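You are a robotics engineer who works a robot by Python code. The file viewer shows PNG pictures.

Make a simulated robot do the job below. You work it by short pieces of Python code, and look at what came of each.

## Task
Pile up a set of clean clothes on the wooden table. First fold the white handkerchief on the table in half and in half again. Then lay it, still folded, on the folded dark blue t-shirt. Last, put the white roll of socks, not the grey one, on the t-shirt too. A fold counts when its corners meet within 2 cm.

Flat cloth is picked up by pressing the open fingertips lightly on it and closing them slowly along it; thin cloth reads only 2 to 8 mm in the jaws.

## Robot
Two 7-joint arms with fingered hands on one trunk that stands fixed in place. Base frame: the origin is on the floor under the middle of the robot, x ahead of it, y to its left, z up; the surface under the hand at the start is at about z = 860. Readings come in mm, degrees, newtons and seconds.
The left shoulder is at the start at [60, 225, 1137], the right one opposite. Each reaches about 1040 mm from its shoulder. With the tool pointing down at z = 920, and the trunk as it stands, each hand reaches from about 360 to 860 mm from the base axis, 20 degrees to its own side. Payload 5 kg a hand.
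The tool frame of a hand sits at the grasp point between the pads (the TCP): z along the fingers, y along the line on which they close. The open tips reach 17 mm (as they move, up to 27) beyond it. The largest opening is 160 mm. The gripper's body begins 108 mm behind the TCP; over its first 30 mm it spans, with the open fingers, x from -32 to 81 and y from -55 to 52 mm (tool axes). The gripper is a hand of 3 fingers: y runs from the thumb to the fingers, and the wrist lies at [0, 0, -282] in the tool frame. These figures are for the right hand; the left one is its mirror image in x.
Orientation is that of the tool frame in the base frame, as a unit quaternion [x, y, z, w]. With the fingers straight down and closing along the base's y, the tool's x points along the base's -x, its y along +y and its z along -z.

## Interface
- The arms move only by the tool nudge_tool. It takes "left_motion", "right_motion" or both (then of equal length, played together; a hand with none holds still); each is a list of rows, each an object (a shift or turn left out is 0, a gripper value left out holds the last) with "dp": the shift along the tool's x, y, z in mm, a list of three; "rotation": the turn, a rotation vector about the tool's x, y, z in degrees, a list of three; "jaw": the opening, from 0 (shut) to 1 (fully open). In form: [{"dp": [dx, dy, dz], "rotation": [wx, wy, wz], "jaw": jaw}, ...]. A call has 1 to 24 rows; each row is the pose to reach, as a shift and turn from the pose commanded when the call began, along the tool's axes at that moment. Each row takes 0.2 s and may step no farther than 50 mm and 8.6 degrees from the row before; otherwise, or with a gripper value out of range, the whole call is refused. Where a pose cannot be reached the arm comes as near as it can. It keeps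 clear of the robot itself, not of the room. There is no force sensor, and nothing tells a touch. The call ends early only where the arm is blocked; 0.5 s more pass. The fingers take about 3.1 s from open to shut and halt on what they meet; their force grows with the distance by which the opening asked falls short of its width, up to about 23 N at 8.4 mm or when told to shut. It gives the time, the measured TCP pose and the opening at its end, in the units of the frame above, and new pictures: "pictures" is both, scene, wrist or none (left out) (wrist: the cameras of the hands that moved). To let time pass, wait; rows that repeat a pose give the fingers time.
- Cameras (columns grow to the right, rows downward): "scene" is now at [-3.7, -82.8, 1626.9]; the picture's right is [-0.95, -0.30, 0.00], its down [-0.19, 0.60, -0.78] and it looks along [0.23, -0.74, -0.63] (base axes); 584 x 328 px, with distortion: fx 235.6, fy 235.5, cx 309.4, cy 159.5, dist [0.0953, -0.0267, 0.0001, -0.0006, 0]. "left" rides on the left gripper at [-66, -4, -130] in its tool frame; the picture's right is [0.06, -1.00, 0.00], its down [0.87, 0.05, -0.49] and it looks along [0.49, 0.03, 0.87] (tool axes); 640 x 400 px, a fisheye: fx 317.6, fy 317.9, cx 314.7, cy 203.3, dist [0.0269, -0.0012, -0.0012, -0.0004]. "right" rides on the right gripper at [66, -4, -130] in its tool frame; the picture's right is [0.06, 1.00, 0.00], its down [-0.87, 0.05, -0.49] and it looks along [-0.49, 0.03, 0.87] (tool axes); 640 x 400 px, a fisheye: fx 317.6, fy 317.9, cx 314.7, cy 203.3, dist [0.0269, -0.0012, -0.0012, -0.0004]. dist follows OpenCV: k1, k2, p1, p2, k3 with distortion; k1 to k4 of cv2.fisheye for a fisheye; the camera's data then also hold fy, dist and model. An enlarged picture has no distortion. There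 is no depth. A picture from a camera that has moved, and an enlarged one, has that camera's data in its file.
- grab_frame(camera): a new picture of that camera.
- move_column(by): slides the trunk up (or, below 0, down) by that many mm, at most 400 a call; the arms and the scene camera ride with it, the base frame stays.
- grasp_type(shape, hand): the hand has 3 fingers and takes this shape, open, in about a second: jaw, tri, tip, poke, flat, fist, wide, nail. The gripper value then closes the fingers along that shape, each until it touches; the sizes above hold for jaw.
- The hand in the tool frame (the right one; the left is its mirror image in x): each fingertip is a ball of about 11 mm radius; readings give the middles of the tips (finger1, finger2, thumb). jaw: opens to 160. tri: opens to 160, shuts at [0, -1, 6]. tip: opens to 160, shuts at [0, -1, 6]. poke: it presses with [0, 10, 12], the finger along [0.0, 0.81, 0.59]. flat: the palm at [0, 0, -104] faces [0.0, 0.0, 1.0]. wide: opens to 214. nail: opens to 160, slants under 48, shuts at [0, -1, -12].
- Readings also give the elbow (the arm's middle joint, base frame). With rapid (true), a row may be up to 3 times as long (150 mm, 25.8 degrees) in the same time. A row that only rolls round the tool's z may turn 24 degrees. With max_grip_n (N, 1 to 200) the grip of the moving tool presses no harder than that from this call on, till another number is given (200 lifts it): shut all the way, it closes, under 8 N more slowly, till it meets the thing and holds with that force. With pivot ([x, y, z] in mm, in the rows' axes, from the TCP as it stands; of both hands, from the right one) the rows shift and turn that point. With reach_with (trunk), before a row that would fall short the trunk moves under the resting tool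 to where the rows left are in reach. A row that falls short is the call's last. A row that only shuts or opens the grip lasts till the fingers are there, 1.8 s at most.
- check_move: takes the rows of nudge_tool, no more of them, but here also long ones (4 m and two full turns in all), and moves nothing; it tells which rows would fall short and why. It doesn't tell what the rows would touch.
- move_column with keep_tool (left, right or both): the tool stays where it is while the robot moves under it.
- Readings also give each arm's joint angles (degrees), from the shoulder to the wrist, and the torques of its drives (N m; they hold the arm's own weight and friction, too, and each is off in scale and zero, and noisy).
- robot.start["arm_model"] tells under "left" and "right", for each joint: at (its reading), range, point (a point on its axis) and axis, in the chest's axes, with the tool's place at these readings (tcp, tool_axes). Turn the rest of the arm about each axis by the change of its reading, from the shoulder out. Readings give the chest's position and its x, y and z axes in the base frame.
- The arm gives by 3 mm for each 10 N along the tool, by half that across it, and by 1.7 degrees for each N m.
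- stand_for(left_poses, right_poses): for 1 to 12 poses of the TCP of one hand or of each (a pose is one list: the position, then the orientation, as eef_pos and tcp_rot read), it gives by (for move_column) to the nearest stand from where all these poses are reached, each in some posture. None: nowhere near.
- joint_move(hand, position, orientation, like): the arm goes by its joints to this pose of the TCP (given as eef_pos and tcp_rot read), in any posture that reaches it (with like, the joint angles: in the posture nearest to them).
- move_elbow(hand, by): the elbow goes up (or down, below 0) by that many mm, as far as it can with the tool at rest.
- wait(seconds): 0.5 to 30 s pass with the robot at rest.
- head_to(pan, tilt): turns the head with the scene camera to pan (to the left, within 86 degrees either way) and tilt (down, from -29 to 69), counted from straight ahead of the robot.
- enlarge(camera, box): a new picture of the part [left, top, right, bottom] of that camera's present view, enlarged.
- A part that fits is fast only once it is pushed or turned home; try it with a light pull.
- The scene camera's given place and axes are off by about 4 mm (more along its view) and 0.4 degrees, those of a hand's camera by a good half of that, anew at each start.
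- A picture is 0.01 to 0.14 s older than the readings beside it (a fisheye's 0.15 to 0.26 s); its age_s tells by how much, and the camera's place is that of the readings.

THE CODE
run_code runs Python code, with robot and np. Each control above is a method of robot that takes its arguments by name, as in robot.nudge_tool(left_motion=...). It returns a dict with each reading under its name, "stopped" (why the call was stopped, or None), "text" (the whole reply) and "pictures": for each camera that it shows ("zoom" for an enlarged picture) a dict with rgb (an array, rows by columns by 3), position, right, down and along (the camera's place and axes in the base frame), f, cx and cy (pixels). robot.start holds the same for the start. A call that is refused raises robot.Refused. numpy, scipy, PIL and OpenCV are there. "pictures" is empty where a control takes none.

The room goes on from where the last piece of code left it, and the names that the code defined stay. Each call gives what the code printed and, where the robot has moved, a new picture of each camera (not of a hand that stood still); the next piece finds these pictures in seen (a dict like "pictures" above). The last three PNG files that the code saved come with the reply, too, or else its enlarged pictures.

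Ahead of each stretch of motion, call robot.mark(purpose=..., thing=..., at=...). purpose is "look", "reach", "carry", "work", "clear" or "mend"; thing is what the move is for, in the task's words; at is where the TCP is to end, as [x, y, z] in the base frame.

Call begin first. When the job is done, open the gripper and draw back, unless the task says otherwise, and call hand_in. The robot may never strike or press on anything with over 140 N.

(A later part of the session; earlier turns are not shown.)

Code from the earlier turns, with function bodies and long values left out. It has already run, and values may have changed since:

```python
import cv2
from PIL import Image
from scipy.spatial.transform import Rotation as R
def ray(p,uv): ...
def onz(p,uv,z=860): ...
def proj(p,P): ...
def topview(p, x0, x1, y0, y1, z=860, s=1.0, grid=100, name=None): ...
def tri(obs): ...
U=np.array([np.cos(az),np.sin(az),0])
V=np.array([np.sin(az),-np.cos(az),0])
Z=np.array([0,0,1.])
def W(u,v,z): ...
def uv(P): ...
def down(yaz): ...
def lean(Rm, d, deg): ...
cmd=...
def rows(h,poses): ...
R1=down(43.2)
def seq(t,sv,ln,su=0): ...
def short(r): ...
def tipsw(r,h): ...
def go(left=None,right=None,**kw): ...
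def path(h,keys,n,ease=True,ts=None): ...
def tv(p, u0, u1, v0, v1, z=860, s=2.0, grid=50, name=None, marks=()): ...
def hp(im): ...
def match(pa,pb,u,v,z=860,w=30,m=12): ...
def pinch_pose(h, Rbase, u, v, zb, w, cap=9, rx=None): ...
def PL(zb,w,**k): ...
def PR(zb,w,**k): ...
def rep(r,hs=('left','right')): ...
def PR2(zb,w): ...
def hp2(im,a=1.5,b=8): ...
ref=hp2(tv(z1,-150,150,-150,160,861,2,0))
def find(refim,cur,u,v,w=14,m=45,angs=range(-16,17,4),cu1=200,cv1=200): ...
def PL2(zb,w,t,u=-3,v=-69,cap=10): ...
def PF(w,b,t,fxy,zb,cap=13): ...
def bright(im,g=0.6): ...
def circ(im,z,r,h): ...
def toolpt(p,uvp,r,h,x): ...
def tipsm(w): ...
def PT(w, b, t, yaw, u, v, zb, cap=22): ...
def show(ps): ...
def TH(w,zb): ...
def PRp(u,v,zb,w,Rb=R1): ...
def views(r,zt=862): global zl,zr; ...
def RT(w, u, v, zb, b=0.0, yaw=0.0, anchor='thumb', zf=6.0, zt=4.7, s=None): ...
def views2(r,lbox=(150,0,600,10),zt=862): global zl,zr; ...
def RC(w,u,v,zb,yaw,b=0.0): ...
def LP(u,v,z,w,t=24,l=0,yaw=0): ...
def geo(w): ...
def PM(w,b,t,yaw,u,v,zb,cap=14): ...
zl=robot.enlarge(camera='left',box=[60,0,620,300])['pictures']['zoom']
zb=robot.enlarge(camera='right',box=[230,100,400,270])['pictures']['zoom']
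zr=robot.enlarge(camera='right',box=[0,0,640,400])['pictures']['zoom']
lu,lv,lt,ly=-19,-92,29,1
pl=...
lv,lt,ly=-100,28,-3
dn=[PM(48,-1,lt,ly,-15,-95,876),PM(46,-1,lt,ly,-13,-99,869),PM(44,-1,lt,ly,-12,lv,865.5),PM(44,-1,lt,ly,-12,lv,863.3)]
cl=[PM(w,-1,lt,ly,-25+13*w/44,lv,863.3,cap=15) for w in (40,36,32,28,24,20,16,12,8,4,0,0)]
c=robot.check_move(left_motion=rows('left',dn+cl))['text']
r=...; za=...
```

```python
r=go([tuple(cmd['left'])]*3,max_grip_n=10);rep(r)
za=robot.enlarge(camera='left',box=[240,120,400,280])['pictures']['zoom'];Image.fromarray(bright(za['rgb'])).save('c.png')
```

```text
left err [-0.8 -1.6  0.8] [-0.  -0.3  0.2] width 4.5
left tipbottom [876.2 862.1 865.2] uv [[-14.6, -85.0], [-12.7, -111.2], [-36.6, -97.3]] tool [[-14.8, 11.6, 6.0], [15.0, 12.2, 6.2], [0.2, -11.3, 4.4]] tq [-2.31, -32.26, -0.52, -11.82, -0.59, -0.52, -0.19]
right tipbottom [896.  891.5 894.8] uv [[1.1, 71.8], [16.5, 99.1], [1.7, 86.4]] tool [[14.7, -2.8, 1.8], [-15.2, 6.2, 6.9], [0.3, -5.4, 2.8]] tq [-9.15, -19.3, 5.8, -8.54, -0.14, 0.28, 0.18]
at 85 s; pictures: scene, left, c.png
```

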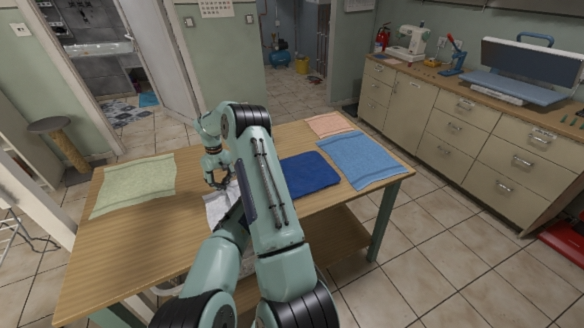

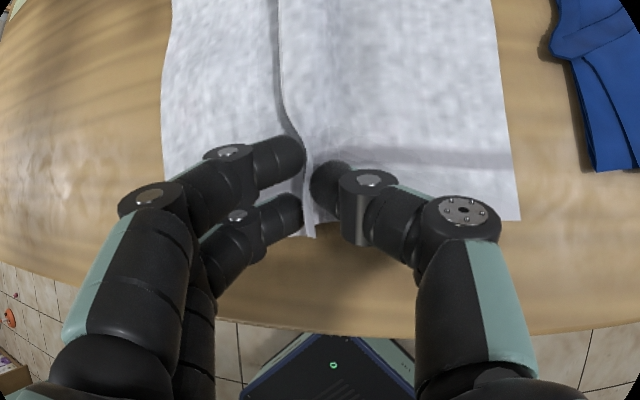

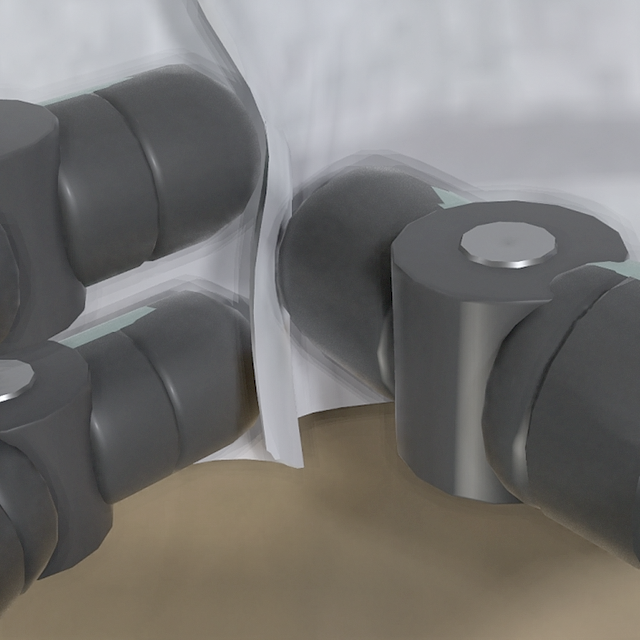

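```python
pR,RRr,_=cmd['right'];pL,RLl,_=cmd['left']
dz=[0,0,0,0,2,6,12,19,26,32]
pl=[(pL+[0,0,d]+U*d*0.15,RLl,0.) for d in dz]
pr=[(pR+[0,0,d*0.4]-V*d*0.12,RRr,0.) for d in dz]
c=robot.check_move(left_motion=rows('left',pl),right_motion=rows('right',pr))['text'];print(c)
if c.startswith('every'):
    robot.mark(purpose='work',thing='white handkerchief: first fold',at=[float(x) for x in pl[-1][0]])
    r=go(pl,pr,max_grip_n=10);rep(r);views2(r,lbox=(60,0,620,300))
    za=robot.enlarge(camera='left',box=[240,120,400,280])['pictures']['zoom']
    zb=robot.enlarge(camera='right',box=[230,100,400,270])['pictures']['zoom']
    Image.fromarray(np.hstack([bright(za['rgb']),bright(zb['rgb'])])).save('c.png')
```

```text
every row is in reach
left fingertips at the last pose, as now bent (base frame): [[433.0, -540.0, 920.0], [417.0, -519.0, 905.0], [408.0, -546.0, 909.0]]
right fingertips at the last pose, as now bent (base frame): [[546.0, -645.0, 919.0], [577.0, -654.0, 915.0], [557.0, -656.0, 918.0]]
left err [-1.7  0.3 -0.4] [-0.  -0.1  0. ] width 0.7
right err [ 2.1 -0.6 -0.8] [-0.   0.1  0.1] width 0.0
left tipbottom [907.3 893.  898.6] uv [[-11.3, -86.6], [-9.7, -113.4], [-28.7, -99.6]] tool [[-15.4, 9.6, 5.4], [15.0, 9.8, 5.4], [-0.7, -8.3, 2.6]] tq [-1.7, -33.22, 0.22, -13.59, -1.0, -0.53, -0.21]
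right tipbottom [905.2 902.8 905.1] uv [[3.6, 70.1], [18.3, 97.2], [0.9, 85.8]] tool [[14.4, -2.3, 4.0], [-15.2, 6.2, 6.9], [-0.4, -8.2, 3.6]] tq [-8.32, -18.91, 6.2, -8.4, -0.08, 0.27, 0.08]
at 91 s; pictures: scene, right, left, b.png, a.png, c.png
```

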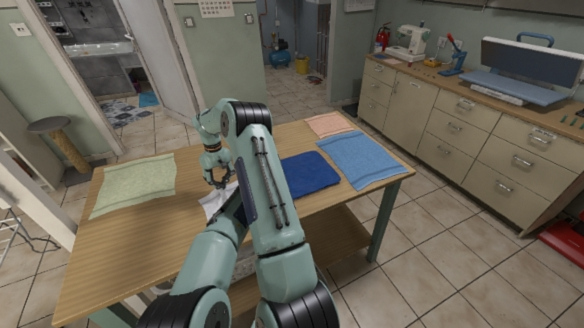

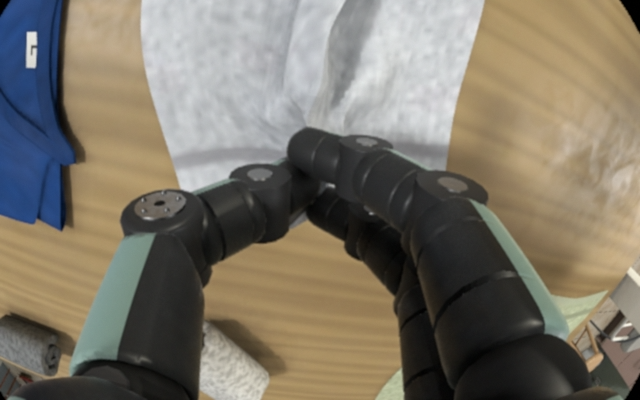

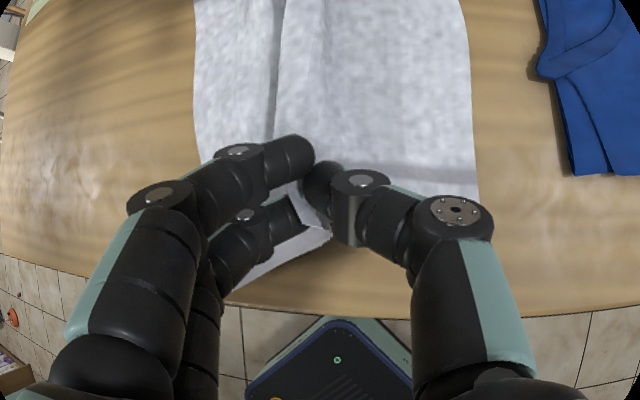

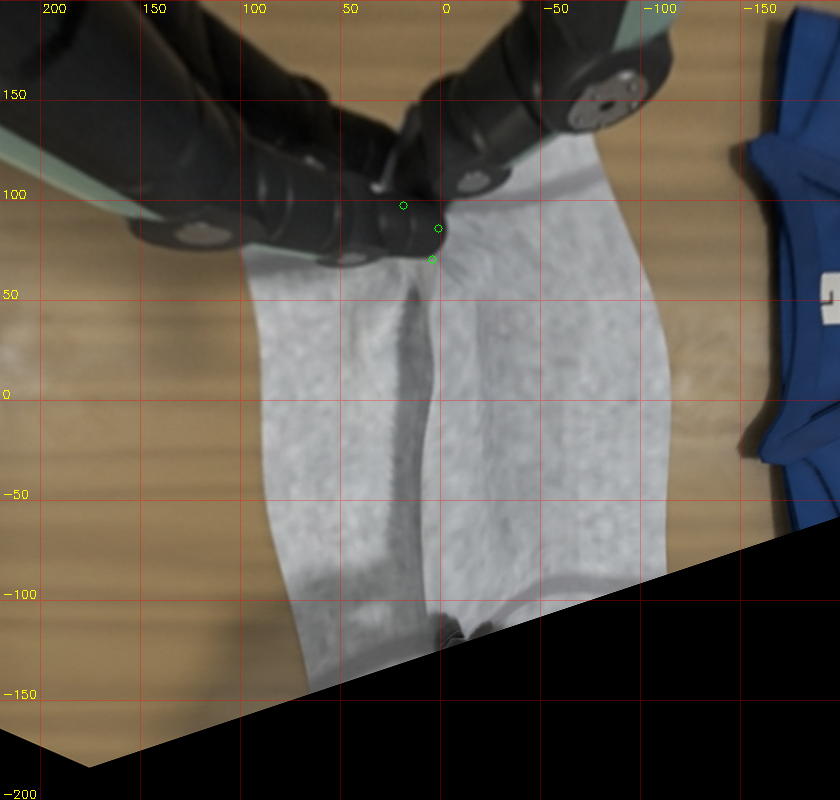

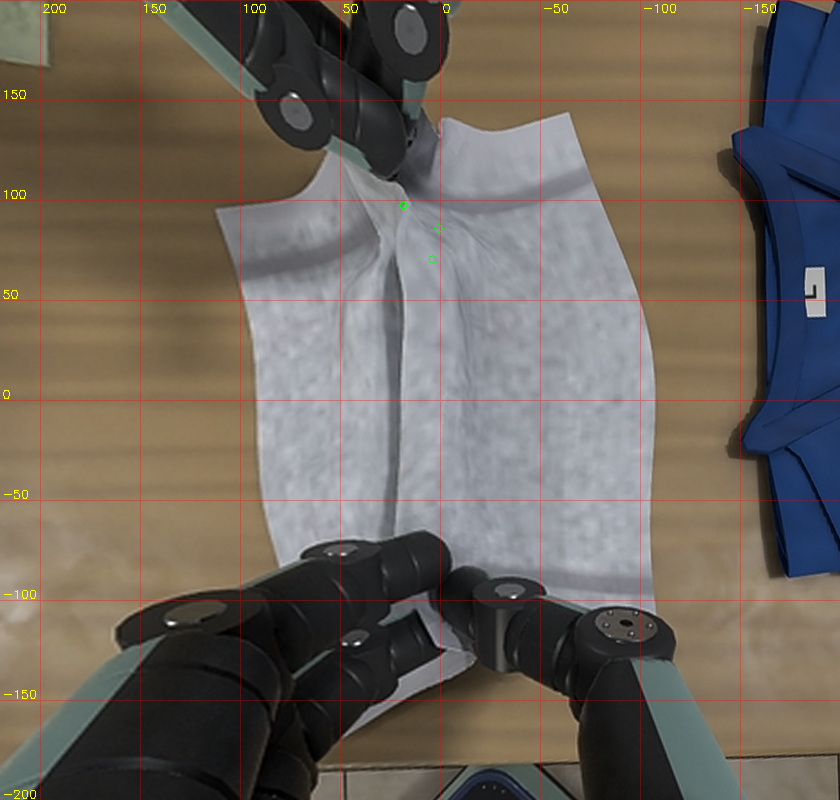

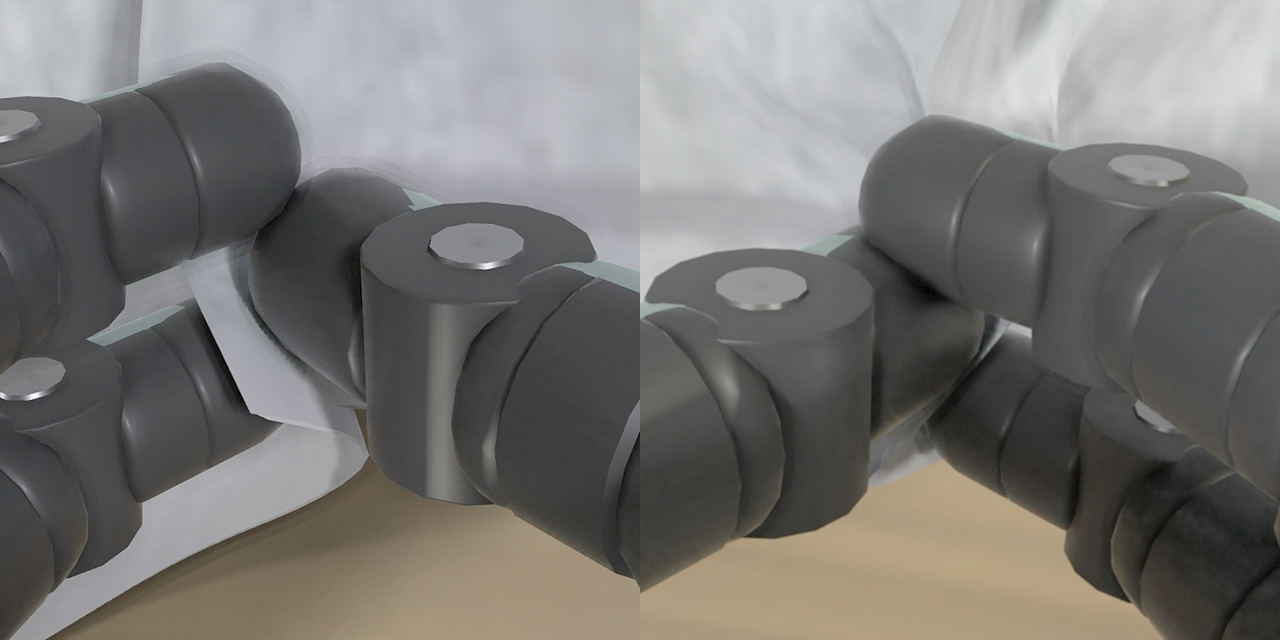

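```python
def hold_pose(h,u,v,z,Rm):
    hp_={'left':np.array([7,0.7,4.0]),'right':np.array([-7.7,-1,5.2])}[h]
    return (W(u,v,z)-Rm.apply(hp_),Rm,0.)
def Rl(t,l,yaw): return LP(0,0,0,0,t=t,l=l,yaw=yaw)[1]
def Rr(l,yaw,t=0):
    Ry=R.from_rotvec([0,0,np.radians(yaw)]);Rm=Ry*R1
    if t: Rm=lean(Rm,Ry.apply(-V),t)
    return lean(Rm,Ry.apply(U),l) if l else Rm
for h,hp_ in (('left',[7,.7,4]),('right',[-7.7,-1,5.2])):
    q=cmd[h][0]+cmd[h][1].apply(hp_);print(h,uv(q),q[2])
L0=np.array([-33,-117.]);R0_=np.array([-17,89.]);print(np.linalg.norm(L0-R0_))
em=np.array([0.997,-0.077])
def lay(m,hh,f):
    a=L0+em*m;b=R0_+em*m
    return hold_pose('left',a[0],a[1],860+hh+3*f,Rl(27-5*f,20*f-3*(1-f),0)),hold_pose('right',b[0],b[1],860+hh,Rr(24*f,8))
l0,r0=lay(0,135,0)
pl=path('left',[l0],9);pr=path('right',[r0],9)
LAY=[(30,124,.1),(65,108,.3),(100,85,.55),(130,58,.8),(150,36,.95),(165,24,1),(172,21,1)]
c=robot.check_move(left_motion=rows('left',pl+[lay(*x)[0] for x in LAY]),right_motion=rows('right',pr+[lay(*x)[1] for x in LAY]))['text'];print(c)
if c.startswith('every'):
    r=go(pl,pr);rep(r)
    zl=robot.enlarge(camera='left',box=[60,0,620,300])['pictures']['zoom']
    zr=robot.enlarge(camera='right',box=[100,0,540,300])['pictures']['zoom']
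```

```text
left [ -18.2 -105. ] 907.244312371875
right [ 8.4 89.5] 915.8859680081453
206.6204249342257
left max step 13.2 1.6
right max step 12.1 0.8
every row is in reach
left fingertips at the last pose, as now bent (base frame): [[530.0, -417.0, 888.0], [509.0, -398.0, 877.0], [508.0, -417.0, 890.0]]
right fingertips at the last pose, as now bent (base frame): [[646.0, -533.0, 883.0], [674.0, -546.0, 875.0], [654.0, -546.0, 885.0]]
left err [ 0.1 -0.4 -0.1] [ 0.1 -0.3  0.3] width 0.0
right err [-0.2  0.4  0.1] [0.1 0.1 0. ] width 0.0
left tipbottom [992.4 978.9 986.3] uv [[-27.5, -95.8], [-24.5, -123.1], [-41.8, -110.5]] tool [[-15.3, 6.8, 6.2], [15.2, 9.1, 6.0], [0.3, -7.8, 4.2]] tq [-2.87, -31.87, 1.32, -13.38, -0.61, -0.79, -0.02]
right tipbottom [985.3 981.2 985.7] uv [[-21.2, 66.9], [-6.9, 94.9], [-25.0, 82.4]] tool [[14.4, -2.3, 4.0], [-15.3, 8.0, 8.1], [-0.4, -8.2, 3.6]] tq [-8.84, -18.48, 5.12, -8.97, -0.37, 0.4, 0.22]
at 98 s; pictures: scene, right, left, 166_zoom.png, 167_zoom.png
```

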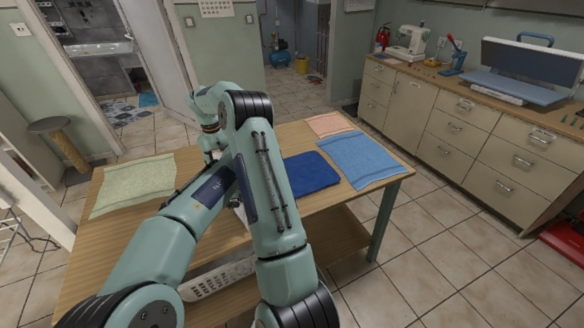

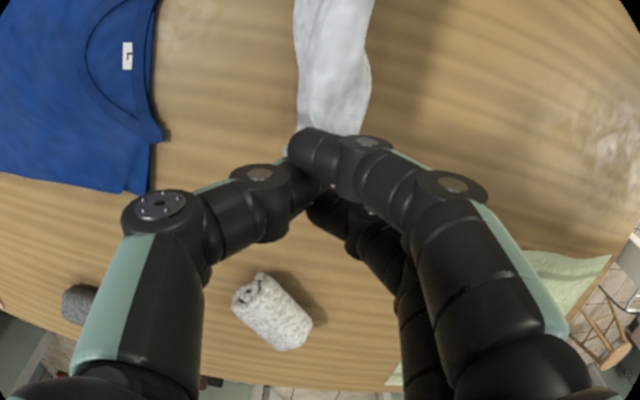

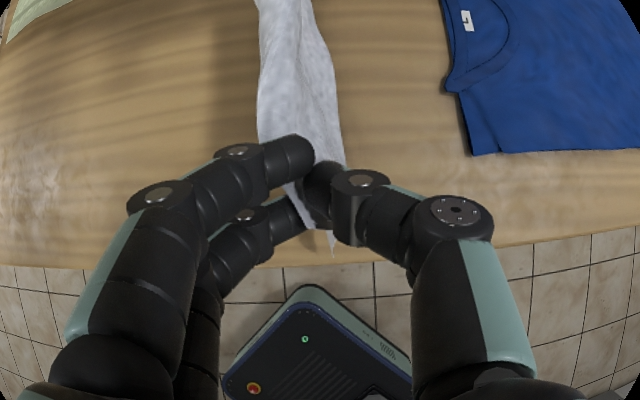

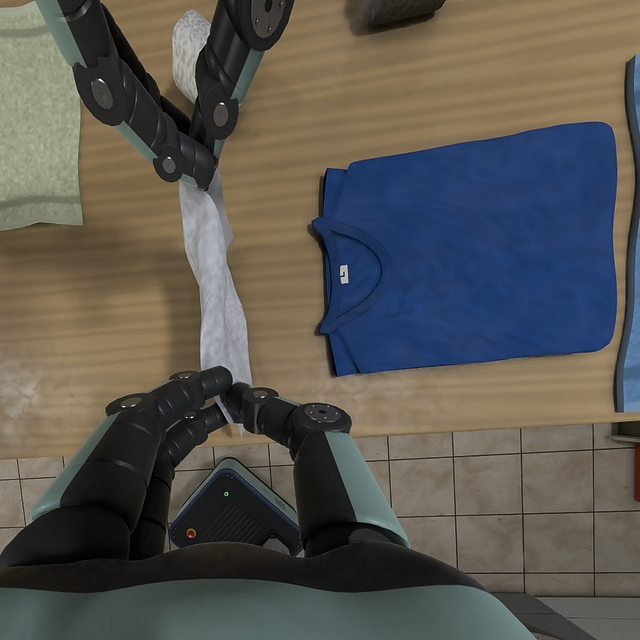

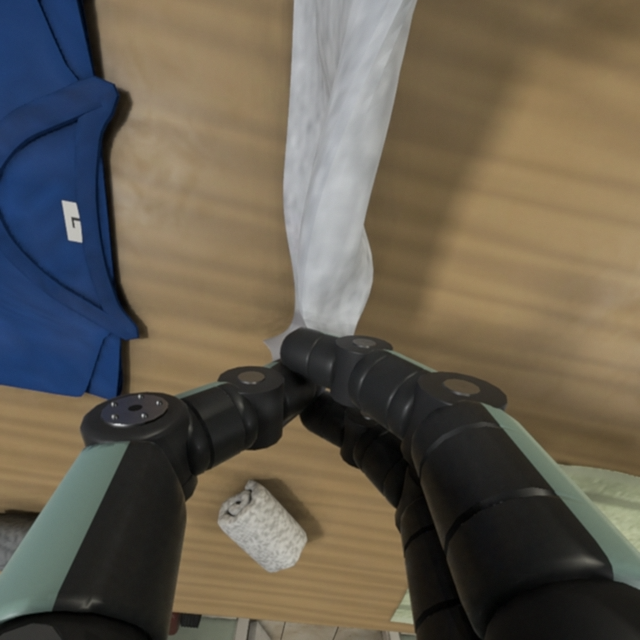

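```python
pl=path('left',[lay(*x)[0] for x in LAY],14);pr=path('right',[lay(*x)[1] for x in LAY],14)
c=robot.check_move(left_motion=rows('left',pl),right_motion=rows('right',pr))['text'];print(c)
if c.startswith('every'):
    robot.mark(purpose='work',thing='white handkerchief: first fold',at=[float(x) for x in pr[-1][0]])
    r=go(pl,pr);rep(r)
    zl=robot.enlarge(camera='left',box=[0,0,640,400])['pictures']['zoom']
    zr=robot.enlarge(camera='right',box=[0,0,640,400])['pictures']['zoom']
    tv(zl,-100,260,-200,200,z=863,name='a.png');tv(zr,-100,260,-200,200,z=863,name='b.png')
```

```text
left max step 19.9 2.8
right max step 20.0 2.9
every row is in reach
left fingertips at the last pose, as now bent (base frame): [[530.0, -417.0, 888.0], [509.0, -398.0, 877.0], [508.0, -417.0, 890.0]]
right fingertips at the last pose, as now bent (base frame): [[646.0, -532.0, 882.0], [674.0, -546.0, 875.0], [654.0, -546.0, 885.0]]
left err [-1.6 -0.2  0.3] [-0.1  0.1  0. ] width 0.0
right err [ 0.7 -0.6  0.1] [ 0.  -0.3  0.3] width 0.0
left tipbottom [877.1 865.8 878.4] uv [[145.1, -109.7], [143.4, -138.1], [130.0, -124.9]] tool [[-15.3, 6.8, 6.2], [15.2, 9.1, 6.0], [0.3, -7.8, 4.2]] tq [-6.68, -29.09, 6.83, -9.99, -0.05, -0.75, -0.18]
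right tipbottom [871.6 863.8 873. ] uv [[150.8, 54.9], [162.8, 83.2], [149.0, 69.7]] tool [[14.4, -2.3, 4.0], [-15.3, 8.0, 8.1], [0.0, -6.4, 4.3]] tq [-11.79, -20.08, 3.05, -7.99, -0.71, 0.25, 0.16]
at 104 s; pictures: scene, right, left, a.png, b.png
```

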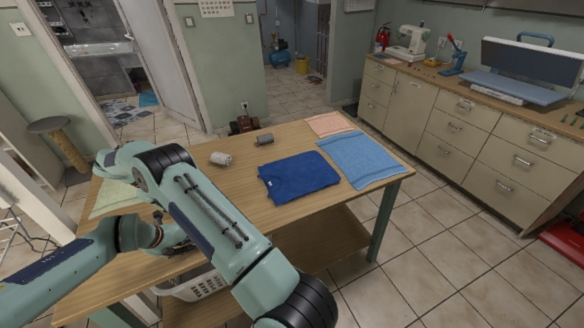

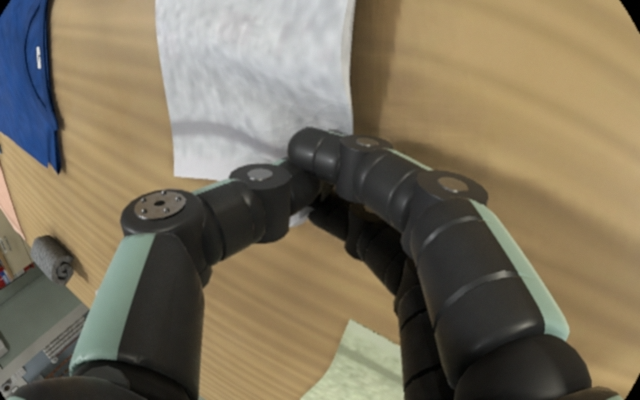

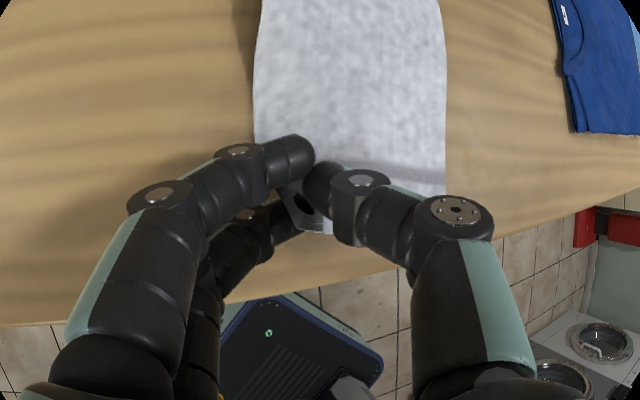

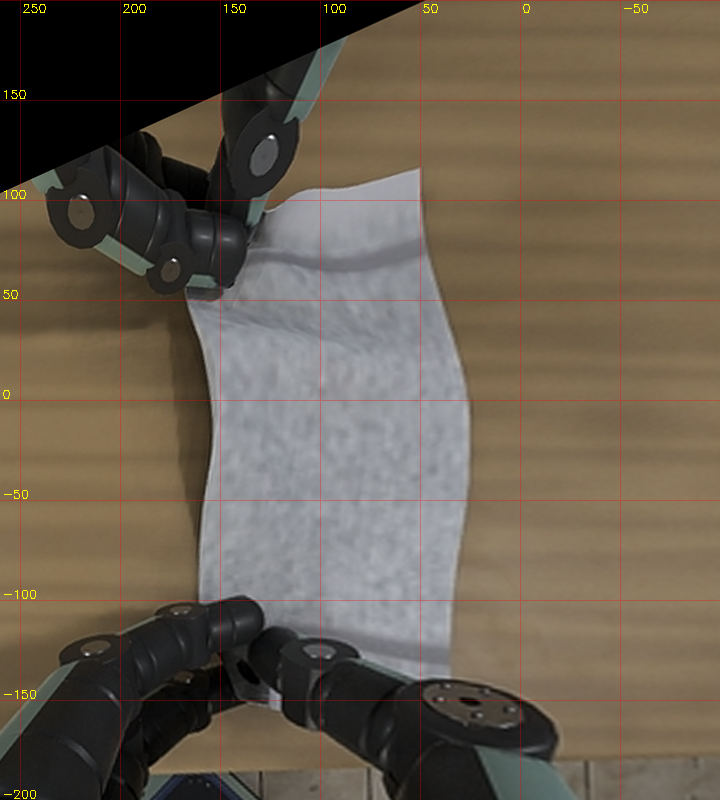

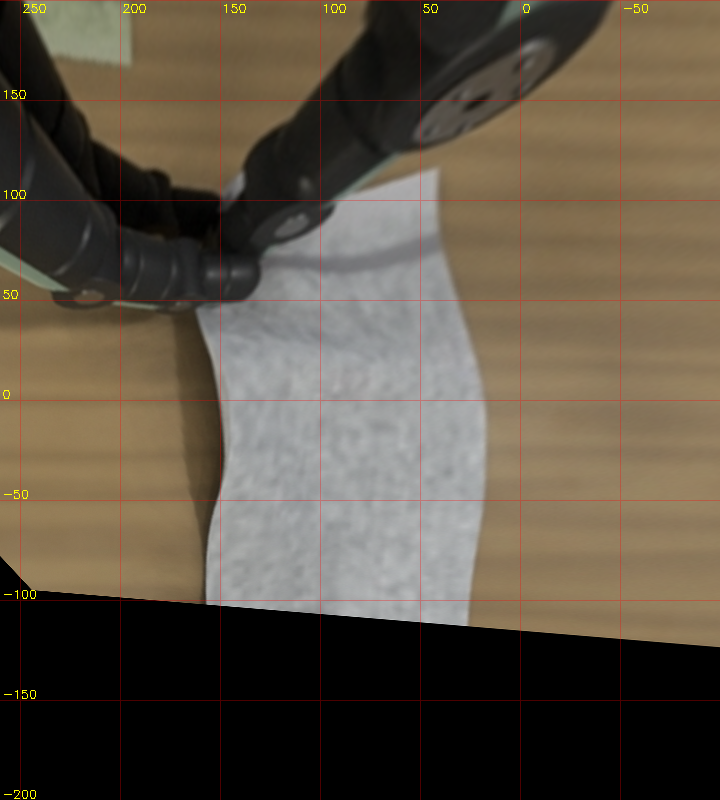

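```python
pR,RRr,_=cmd['right'];pL,RLl,_=cmd['left']
E=em[0]*U+em[1]*V
st=[(2,0,8),(6,2,17),(10,4,26),(14,7,35),(18,14,42),(22,26,46),(25,42,48)]
pl=[(pL+E*a+Z*b-V*(b*0.4),RLl,w/160) for a,b,w in st]
pr=[(pR+E*a+Z*b,RRr,w/160) for a,b,w in st]
c=robot.check_move(left_motion=rows('left',pl),right_motion=rows('right',pr))['text'];print(c)
if c.startswith('every'):
    robot.mark(purpose='clear',thing='white handkerchief',at=[float(x) for x in pr[-1][0]])
    r=go(pl,pr);rep(r)
    zl=robot.enlarge(camera='left',box=[0,0,640,400])['pictures']['zoom']
    zr=robot.enlarge(camera='right',box=[0,0,640,400])['pictures']['zoom']
    tv(zl,-100,260,-200,200,z=863,name='a.png');tv(zr,-100,260,-200,200,z=863,name='b.png')
```

```text
every row is in reach
left fingertips at the last pose, as now bent (base frame): [[535.0, -386.0, 930.0], [515.0, -367.0, 919.0], [514.0, -386.0, 932.0]]
right fingertips at the last pose, as now bent (base frame): [[662.0, -514.0, 925.0], [691.0, -527.0, 917.0], [671.0, -527.0, 927.0]]
left err [-0.8 -0.6 -0.4] [0.  0.1 0.1] width 40.7
right err [-0.  -0.8 -1.9] [ 0.3  0.  -0. ] width 35.8
left tipbottom [911.1 900.  927.3] uv [[193.2, -127.8], [188.6, -155.6], [131.1, -141.8]] tool [[-15.5, 30.8, 5.3], [14.8, 30.3, 6.0], [-0.1, -33.1, 5.6]] tq [-6.57, -28.01, 7.35, -10.1, 0.04, -0.71, -0.19]
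right tipbottom [897.7 898.  922.2] uv [[200.8, 47.9], [206.0, 77.7], [152.1, 70.2]] tool [[15.5, 27.3, 6.3], [-14.8, 28.0, 5.5], [0.2, -29.6, 4.5]] tq [-12.96, -19.63, 2.21, -9.09, -1.23, 0.48, 0.11]
at 106 s; pictures: scene, right, left, a.png, b.png
```

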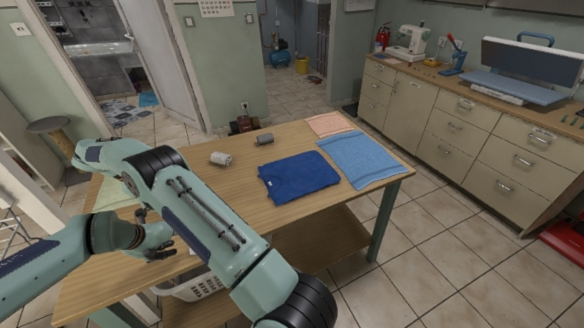

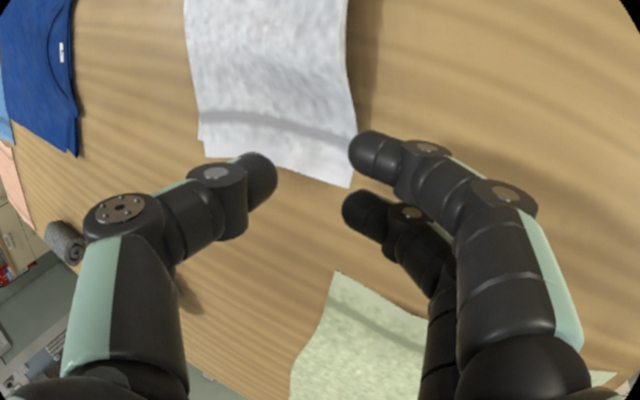

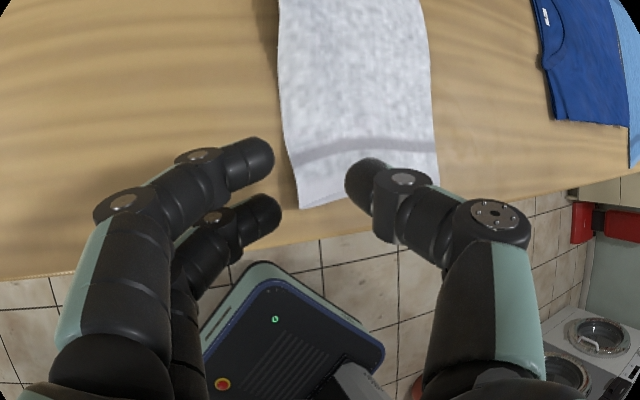

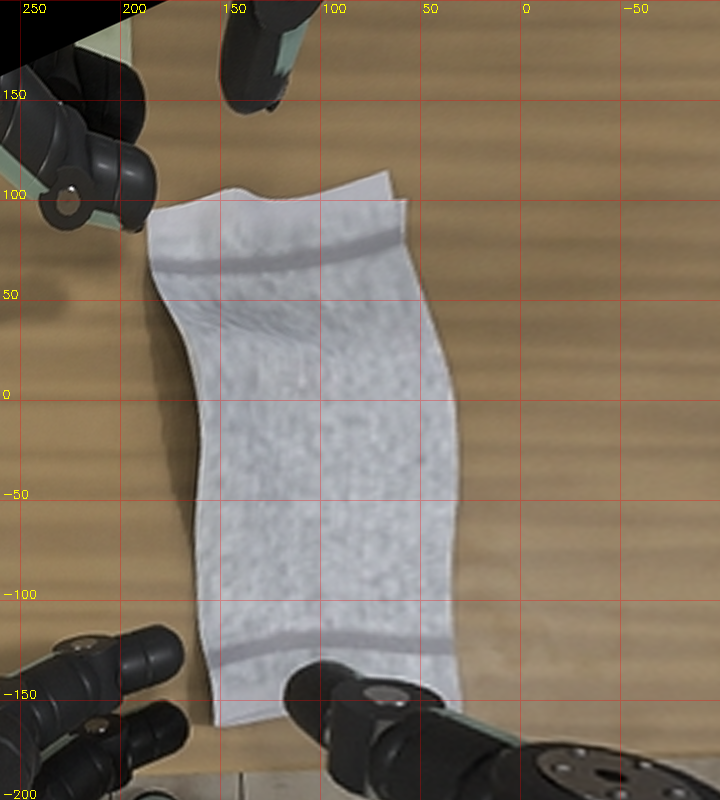

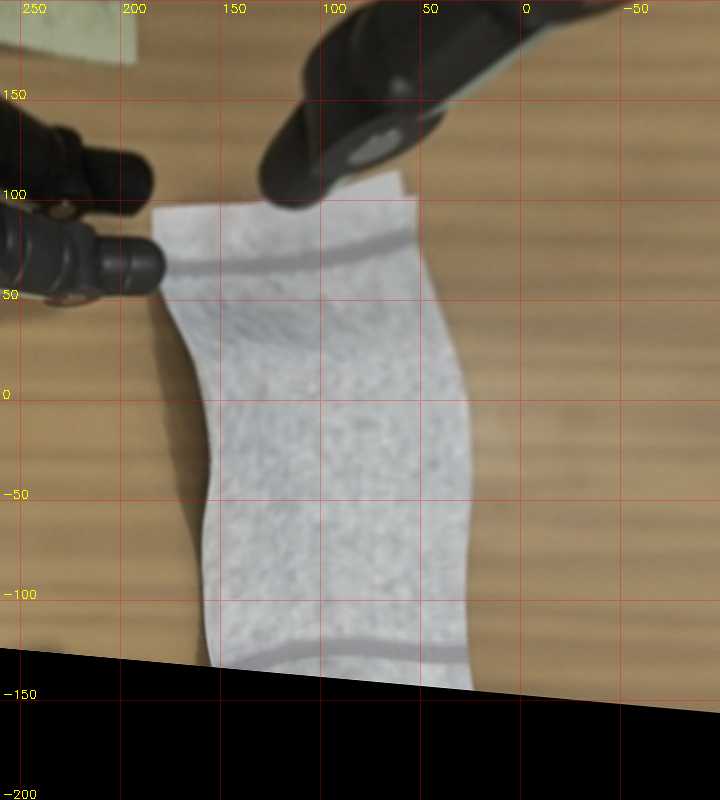

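```python
pl=path('left',[LP(185,-200,975,60,t=22,l=10),LP(190,-265,1000,60,t=22,l=0)],14,ts=[0,.5,1])
pr=path('right',[(W(160,50,950),Rr(16,-15),55/160),RC(58,102,-20,915,-83)],14,ts=[0,.3,1])
c=robot.check_move(left_motion=rows('left',pl),right_motion=rows('right',pr))['text'];print(c)
if c.startswith('every'):
    robot.mark(purpose='reach',thing='white handkerchief: middle of the doubled strip',at=[float(x) for x in RC(58,102,-20,862,-83)[0]])
    r=go(pl,pr);rep(r)
    zl=robot.enlarge(camera='left',box=[200,0,640,10])['pictures']['zoom']
    zr=robot.enlarge(camera='right',box=[0,0,640,400])['pictures']['zoom']
    tv(zl,-50,260,-200,160,z=863,s=2.4,name='a.png');tv(zr,-50,260,-200,160,z=863,s=2.4,name='b.png',marks=uv(tipsw(r,'right')))
```

```text
left max step 13.5 1.9
right max step 12.0 9.4
every row is in reach
left fingertips at the last pose, as now bent (base frame): [[489.0, -262.0, 1004.0], [470.0, -241.0, 993.0], [430.0, -298.0, 999.0]]
right fingertips at the last pose, as now bent (base frame): [[593.0, -521.0, 926.0], [573.0, -544.0, 926.0], [534.0, -492.0, 926.0]]
Traceback (most recent call last):
  File "code54", line 7, in <module>
    r=go(pl,pr);rep(r)
  File "code8", line 12, in go
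    r=robot.nudge_tool(**a,**kw)
Refused: row 6 steps farther than a row can; nothing moved
at 106 s; pictures: scene
```

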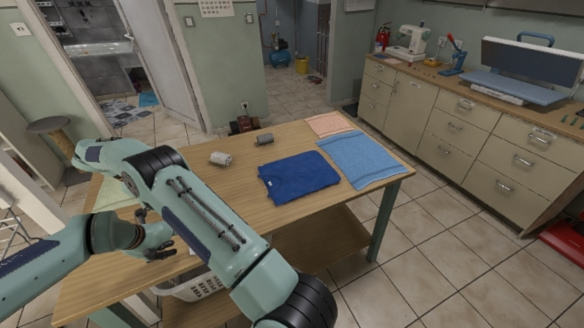

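```python
pl=path('left',[LP(185,-200,975,60,t=22,l=10),LP(190,-265,1000,60,t=22,l=0)],17,ts=[0,.5,1])
pr=path('right',[(W(160,50,950),Rr(16,-15),55/160),RC(58,102,-20,915,-83)],17,ts=[0,.3,1])
r=go(pl,pr);rep(r)
zl=robot.enlarge(camera='left',box=[200,0,640,10])['pictures']['zoom']
zr=robot.enlarge(camera='right',box=[0,0,640,400])['pictures']['zoom']
tv(zl,-50,260,-200,160,z=863,s=2.4,name='a.png');tv(zr,-50,260,-200,160,z=863,s=2.4,name='b.png',marks=uv(tipsw(r,'right')));
```

```text
left max step 11.1 1.6
right max step 9.9 7.8
left err [-1.  -0.4 -1. ] [ 0.1 -0.   0. ] width 59.2
right err [ 0.2 -0.8 -0.2] [0.1 0.2 0.1] width 57.3
left tipbottom [991.6 980.5 987.1] uv [[229.9, -250.9], [229.5, -278.4], [147.8, -265.1]] tool [[-14.6, 40.2, 5.9], [15.1, 39.7, 5.9], [0.2, -42.0, 4.7]] tq [-4.43, -21.94, 4.38, -12.31, -0.29, -0.44, -0.18]
right tipbottom [914.  914.5 915. ] uv [[121.6, 18.3], [91.1, 20.7], [96.0, -59.7]] tool [[15.5, 40.2, 6.2], [-15.0, 38.8, 5.7], [-0.2, -40.4, 4.4]] tq [-8.43, -15.12, 4.41, -7.9, -0.36, 0.27, 0.06]
at 110 s; pictures: scene, right, left, a.png, b.png
```

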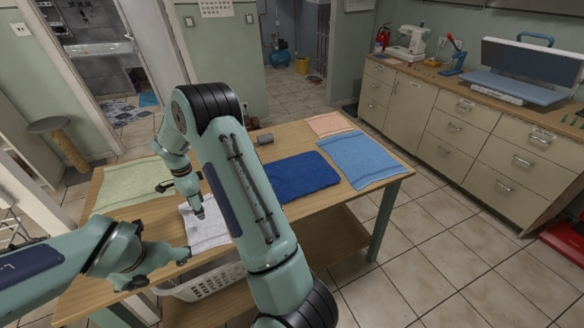

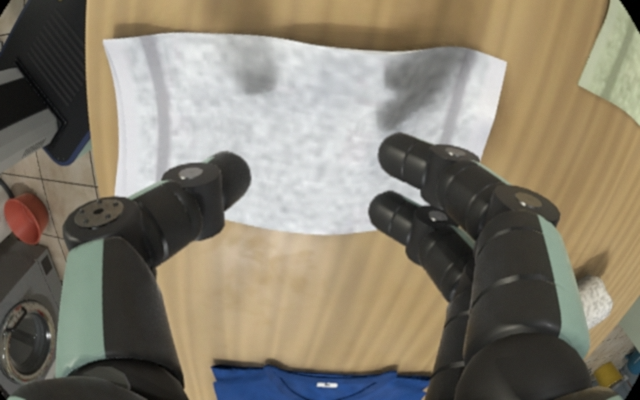

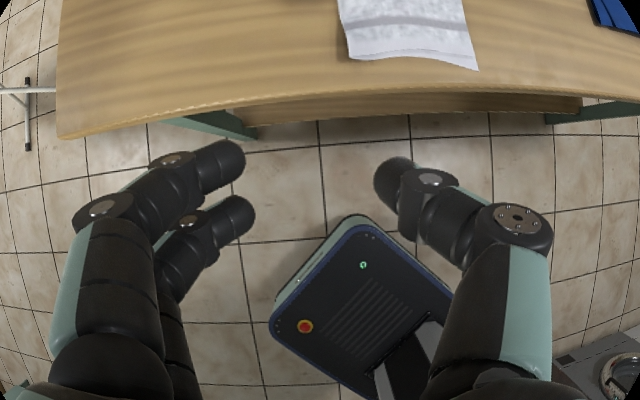

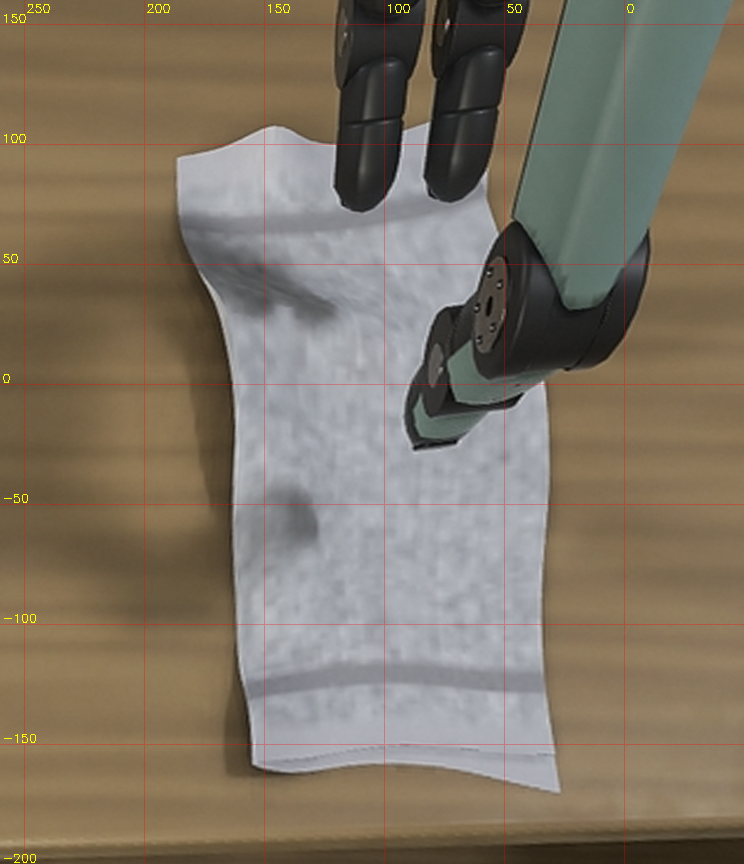

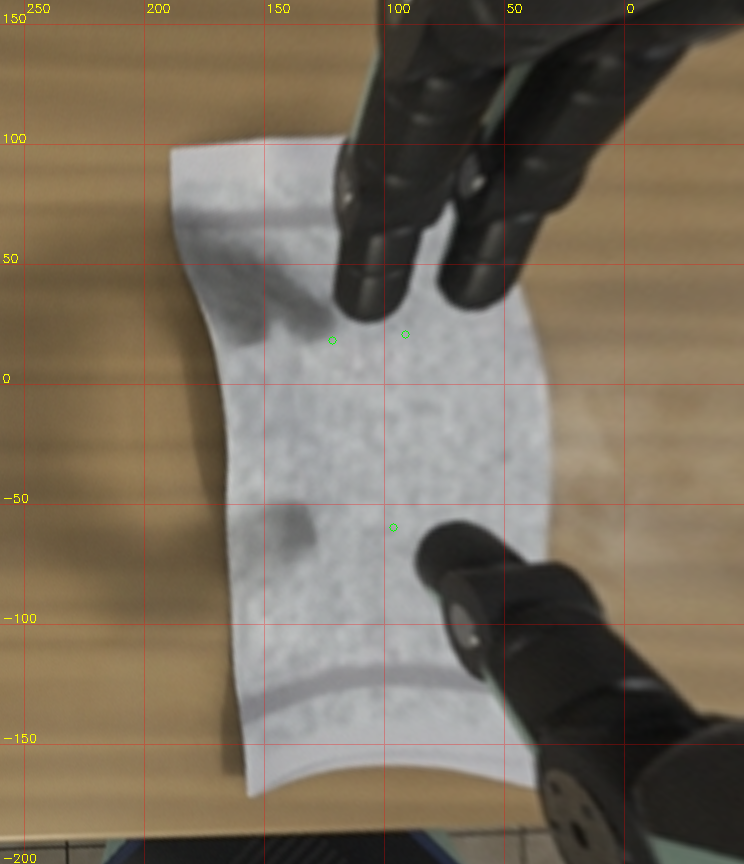

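```python
def find2(refim,cur,u,v,gu,gv,w=14,m=30,angs=range(-16,17,4),cu1=260,cv1=160):
    cx=(150-u)*2;cy=(160-v)*2;best=(-1,)
    x0=max(int((cu1-gu-m-w)*2),0);y0=max(int((cv1-gv-m-w)*2),0)
    sub=cur[y0:int((cv1-gv+m+w)*2),x0:int((cu1-gu+m+w)*2)]
    for a in angs:
        M=cv2.getRotationMatrix2D((cx,cy),a,1);M[:,2]+=[2*w-cx,2*w-cy]
        t=cv2.warpAffine(refim,M,(4*w,4*w))
        c=cv2.matchTemplate(sub,t,cv2.TM_CCOEFF_NORMED);i,j=np.unravel_index(c.argmax(),c.shape)
        if c.max()>best[0]:best=(round(float(c.max()),2),cu1-(x0+j+2*w)/2,cv1-(y0+i+2*w)/2,a)
    return tuple(float(x) for x in best)
curR=hp2(tv(zr,-50,260,-200,160,866,2,0));curL=hp2(tv(zl,-50,260,-200,160,866,2,0))
for um in (-40,-70,-100,-120):
    for vm in (-40,0,40):
        print(um,vm,find2(ref,curR,um,vm,170+um,vm-25),find2(ref,curL,um,vm,170+um,vm-25))
print(uv(zr['position']),uv(zl['position']),zr['position'][2],zl['position'][2])
```

```text
-40 -40 (0.53, 131.0, -74.0, 8.0) (0.58, 130.0, -74.0, 4.0)
-40 0 (0.72, 134.0, -35.5, 8.0) (0.48, 135.5, -33.0, -16.0)
-40 40 (0.65, 140.0, 4.0, 8.0) (0.61, 138.0, 8.0, 0.0)
-70 -40 (0.52, 104.5, -68.0, 8.0) (0.96, 103.0, -71.0, 8.0)
-70 0 (0.95, 108.5, -30.0, 8.0) (0.73, 108.0, -33.0, 8.0)
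-70 40 (0.59, 112.0, 7.5, 4.0) (0.8, 111.0, 7.5, 4.0)
-100 -40 (0.46, 88.0, -63.5, -4.0) (0.94, 74.5, -66.5, 8.0)
-100 0 (0.97, 79.0, -25.5, 8.0) (0.45, 56.0, -47.0, -16.0)
-100 40 (0.71, 83.5, 11.5, 8.0) (0.42, 85.0, -7.5, 8.0)
-120 -40 (0.4, 71.5, -63.5, 16.0) (0.95, 55.0, -64.0, 4.0)
-120 0 (0.97, 59.0, -22.5, 8.0) (0.49, 54.0, 0.0, -8.0)
-120 40 (0.43, 53.5, -2.0, -4.0) (0.44, 50.0, 33.0, -8.0)
[168.3 -32.1] [ 185.4 -253.5] 1061.3 1148.5
at 110 s; pictures: none, as the robot has not moved
```

```python
pu,pv,py=100,-25.5,-82
dn=path('right',[RC(58,pu,pv,868,py,b=.3)],5)+[RC(58,pu,pv,864,py,b=.3),RC(58,pu,pv,861.3,py,b=.3)]
r=go(right=dn);rep(r,['right'])
def twist(th):
    c=np.array([162,-33.]);d=np.array([pu,pv])-c;t=np.radians(th)
    q=c+np.array([d[0]*np.cos(t)-d[1]*np.sin(t),d[0]*np.sin(t)+d[1]*np.cos(t)])
    return q[0]-th*0.6,q[1],py-th
tw=[RC(58,*twist(t)[:2],861.3,twist(t)[2],b=.3) for t in (1,2,3,4)]
robot.mark(purpose='work',thing='white handkerchief: square the layers',at=[float(x) for x in tw[-1][0]])
r=go(right=tw);rep(r,['right']);print(twist(4))
def v3(r):
    global zl,zr
    zl=robot.enlarge(camera='left',box=[200,0,640,10])['pictures']['zoom']
    zr=robot.enlarge(camera='right',box=[0,0,640,400])['pictures']['zoom']
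    tv(zl,-50,260,-200,160,z=863,s=2.4,name='a.png');tv(zr,-50,260,-200,160,z=863,s=2.4,name='b.png',marks=uv(tipsw(r,'right')))
v3(r)
```

```text
right max step 12.4 0.3
right err [0.6 0.8 2.6] [ 0.2 -0.1  0.1] width 57.1
right tipbottom [863.5 863.8 863.8] uv [[121.7, 11.6], [91.3, 14.5], [94.8, -66.0]] tool [[15.5, 40.2, 6.2], [-15.0, 38.8, 5.7], [-0.2, -40.4, 4.4]] tq [-8.25, -14.28, 3.82, -6.63, -0.32, 0.14, 0.13]
right err [ 0.7 -1.1  2.6] [ 0.3  0.1 -0.2] width 56.9
right tipbottom [863.3 863.7 863.9] uv [[114.8, 10.2], [84.3, 10.8], [93.7, -69.2]] tool [[15.5, 40.2, 6.2], [-15.0, 38.8, 5.7], [-0.2, -40.4, 4.4]] tq [-8.06, -14.1, 4.49, -5.46, 0.02, 0.28, 0.12]
(np.float64(97.22785533080996), np.float64(-29.843170995187087), -86)
at 113 s; pictures: scene, right, a.png, b.png
```

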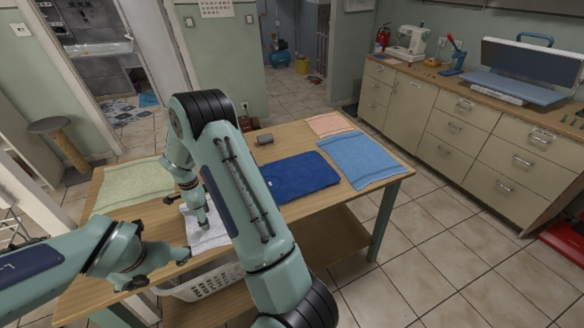

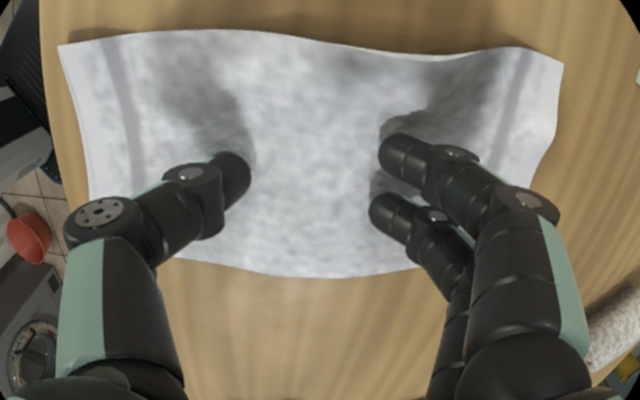

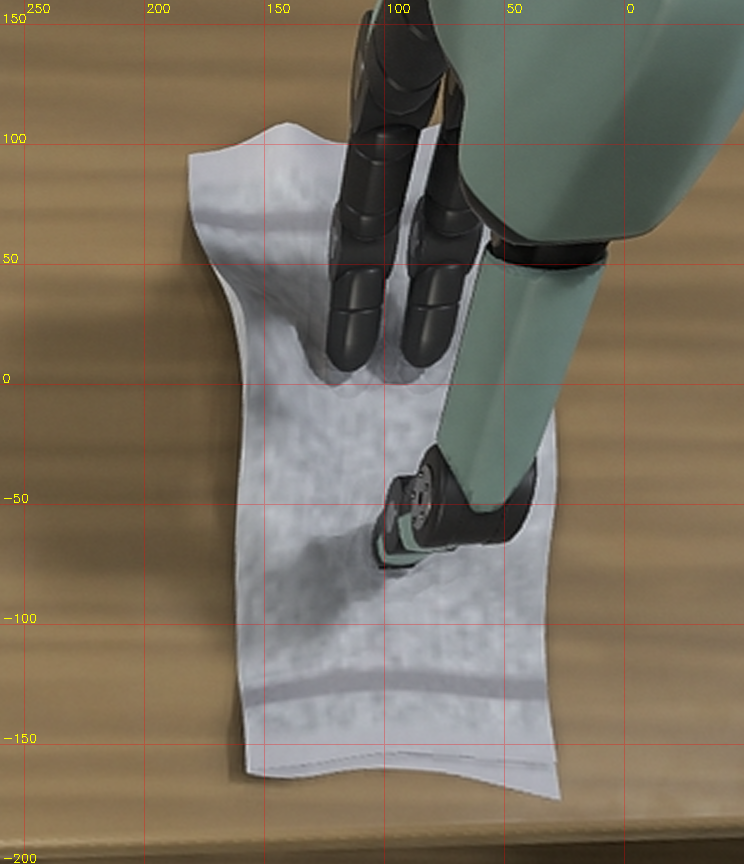

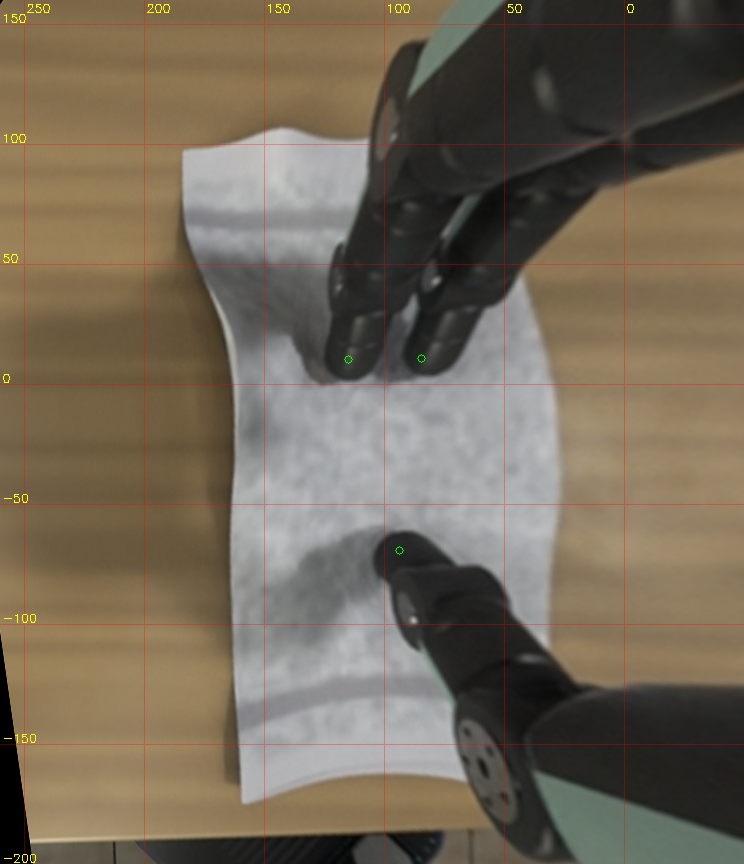

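```python
pu,pv,py=96.5,-35,-85
sh=[RC(58,97.2,-29.8,866,-86,b=.3),RC(58,97,-31,869,-86,b=.3),RC(58,pu,-34.5,869,py,b=.3),RC(58,pu,pv,865,py,b=.3),RC(58,pu,pv,861,py,b=.3),RC(58,pu,pv,860.6,py,b=.3)]
wsx=[54.5,51,47.5,44,40.5,37,33.5,30]
bs=[0.6,0.6,0.1,0.1,0.6,0.6,0.1,0.1]
robot.mark(purpose='work',thing='white handkerchief: pinch for the second fold',at=[float(x) for x in RC(0,pu,pv,861,py)[0]])
r=go(right=sh+[RC(w,pu,pv,860.6,py,b=b) for w,b in zip(wsx,bs)],max_grip_n=200);rep(r,['right']);v3(r)
```

```text
right err [1.1 0.8 1.6] [ 0.2 -0.  -0.1] width 28.1
right tipbottom [863.7 862.8 864.2] uv [[114.1, -15.3], [83.4, -13.6], [95.8, -54.2]] tool [[14.9, 21.2, 3.3], [-15.9, 20.3, 4.1], [-0.1, -19.0, 1.5]] tq [-8.9, -14.56, 3.73, -6.19, -0.36, -0.09, 0.15]
at 116 s; pictures: scene, right, a.png, b.png
```

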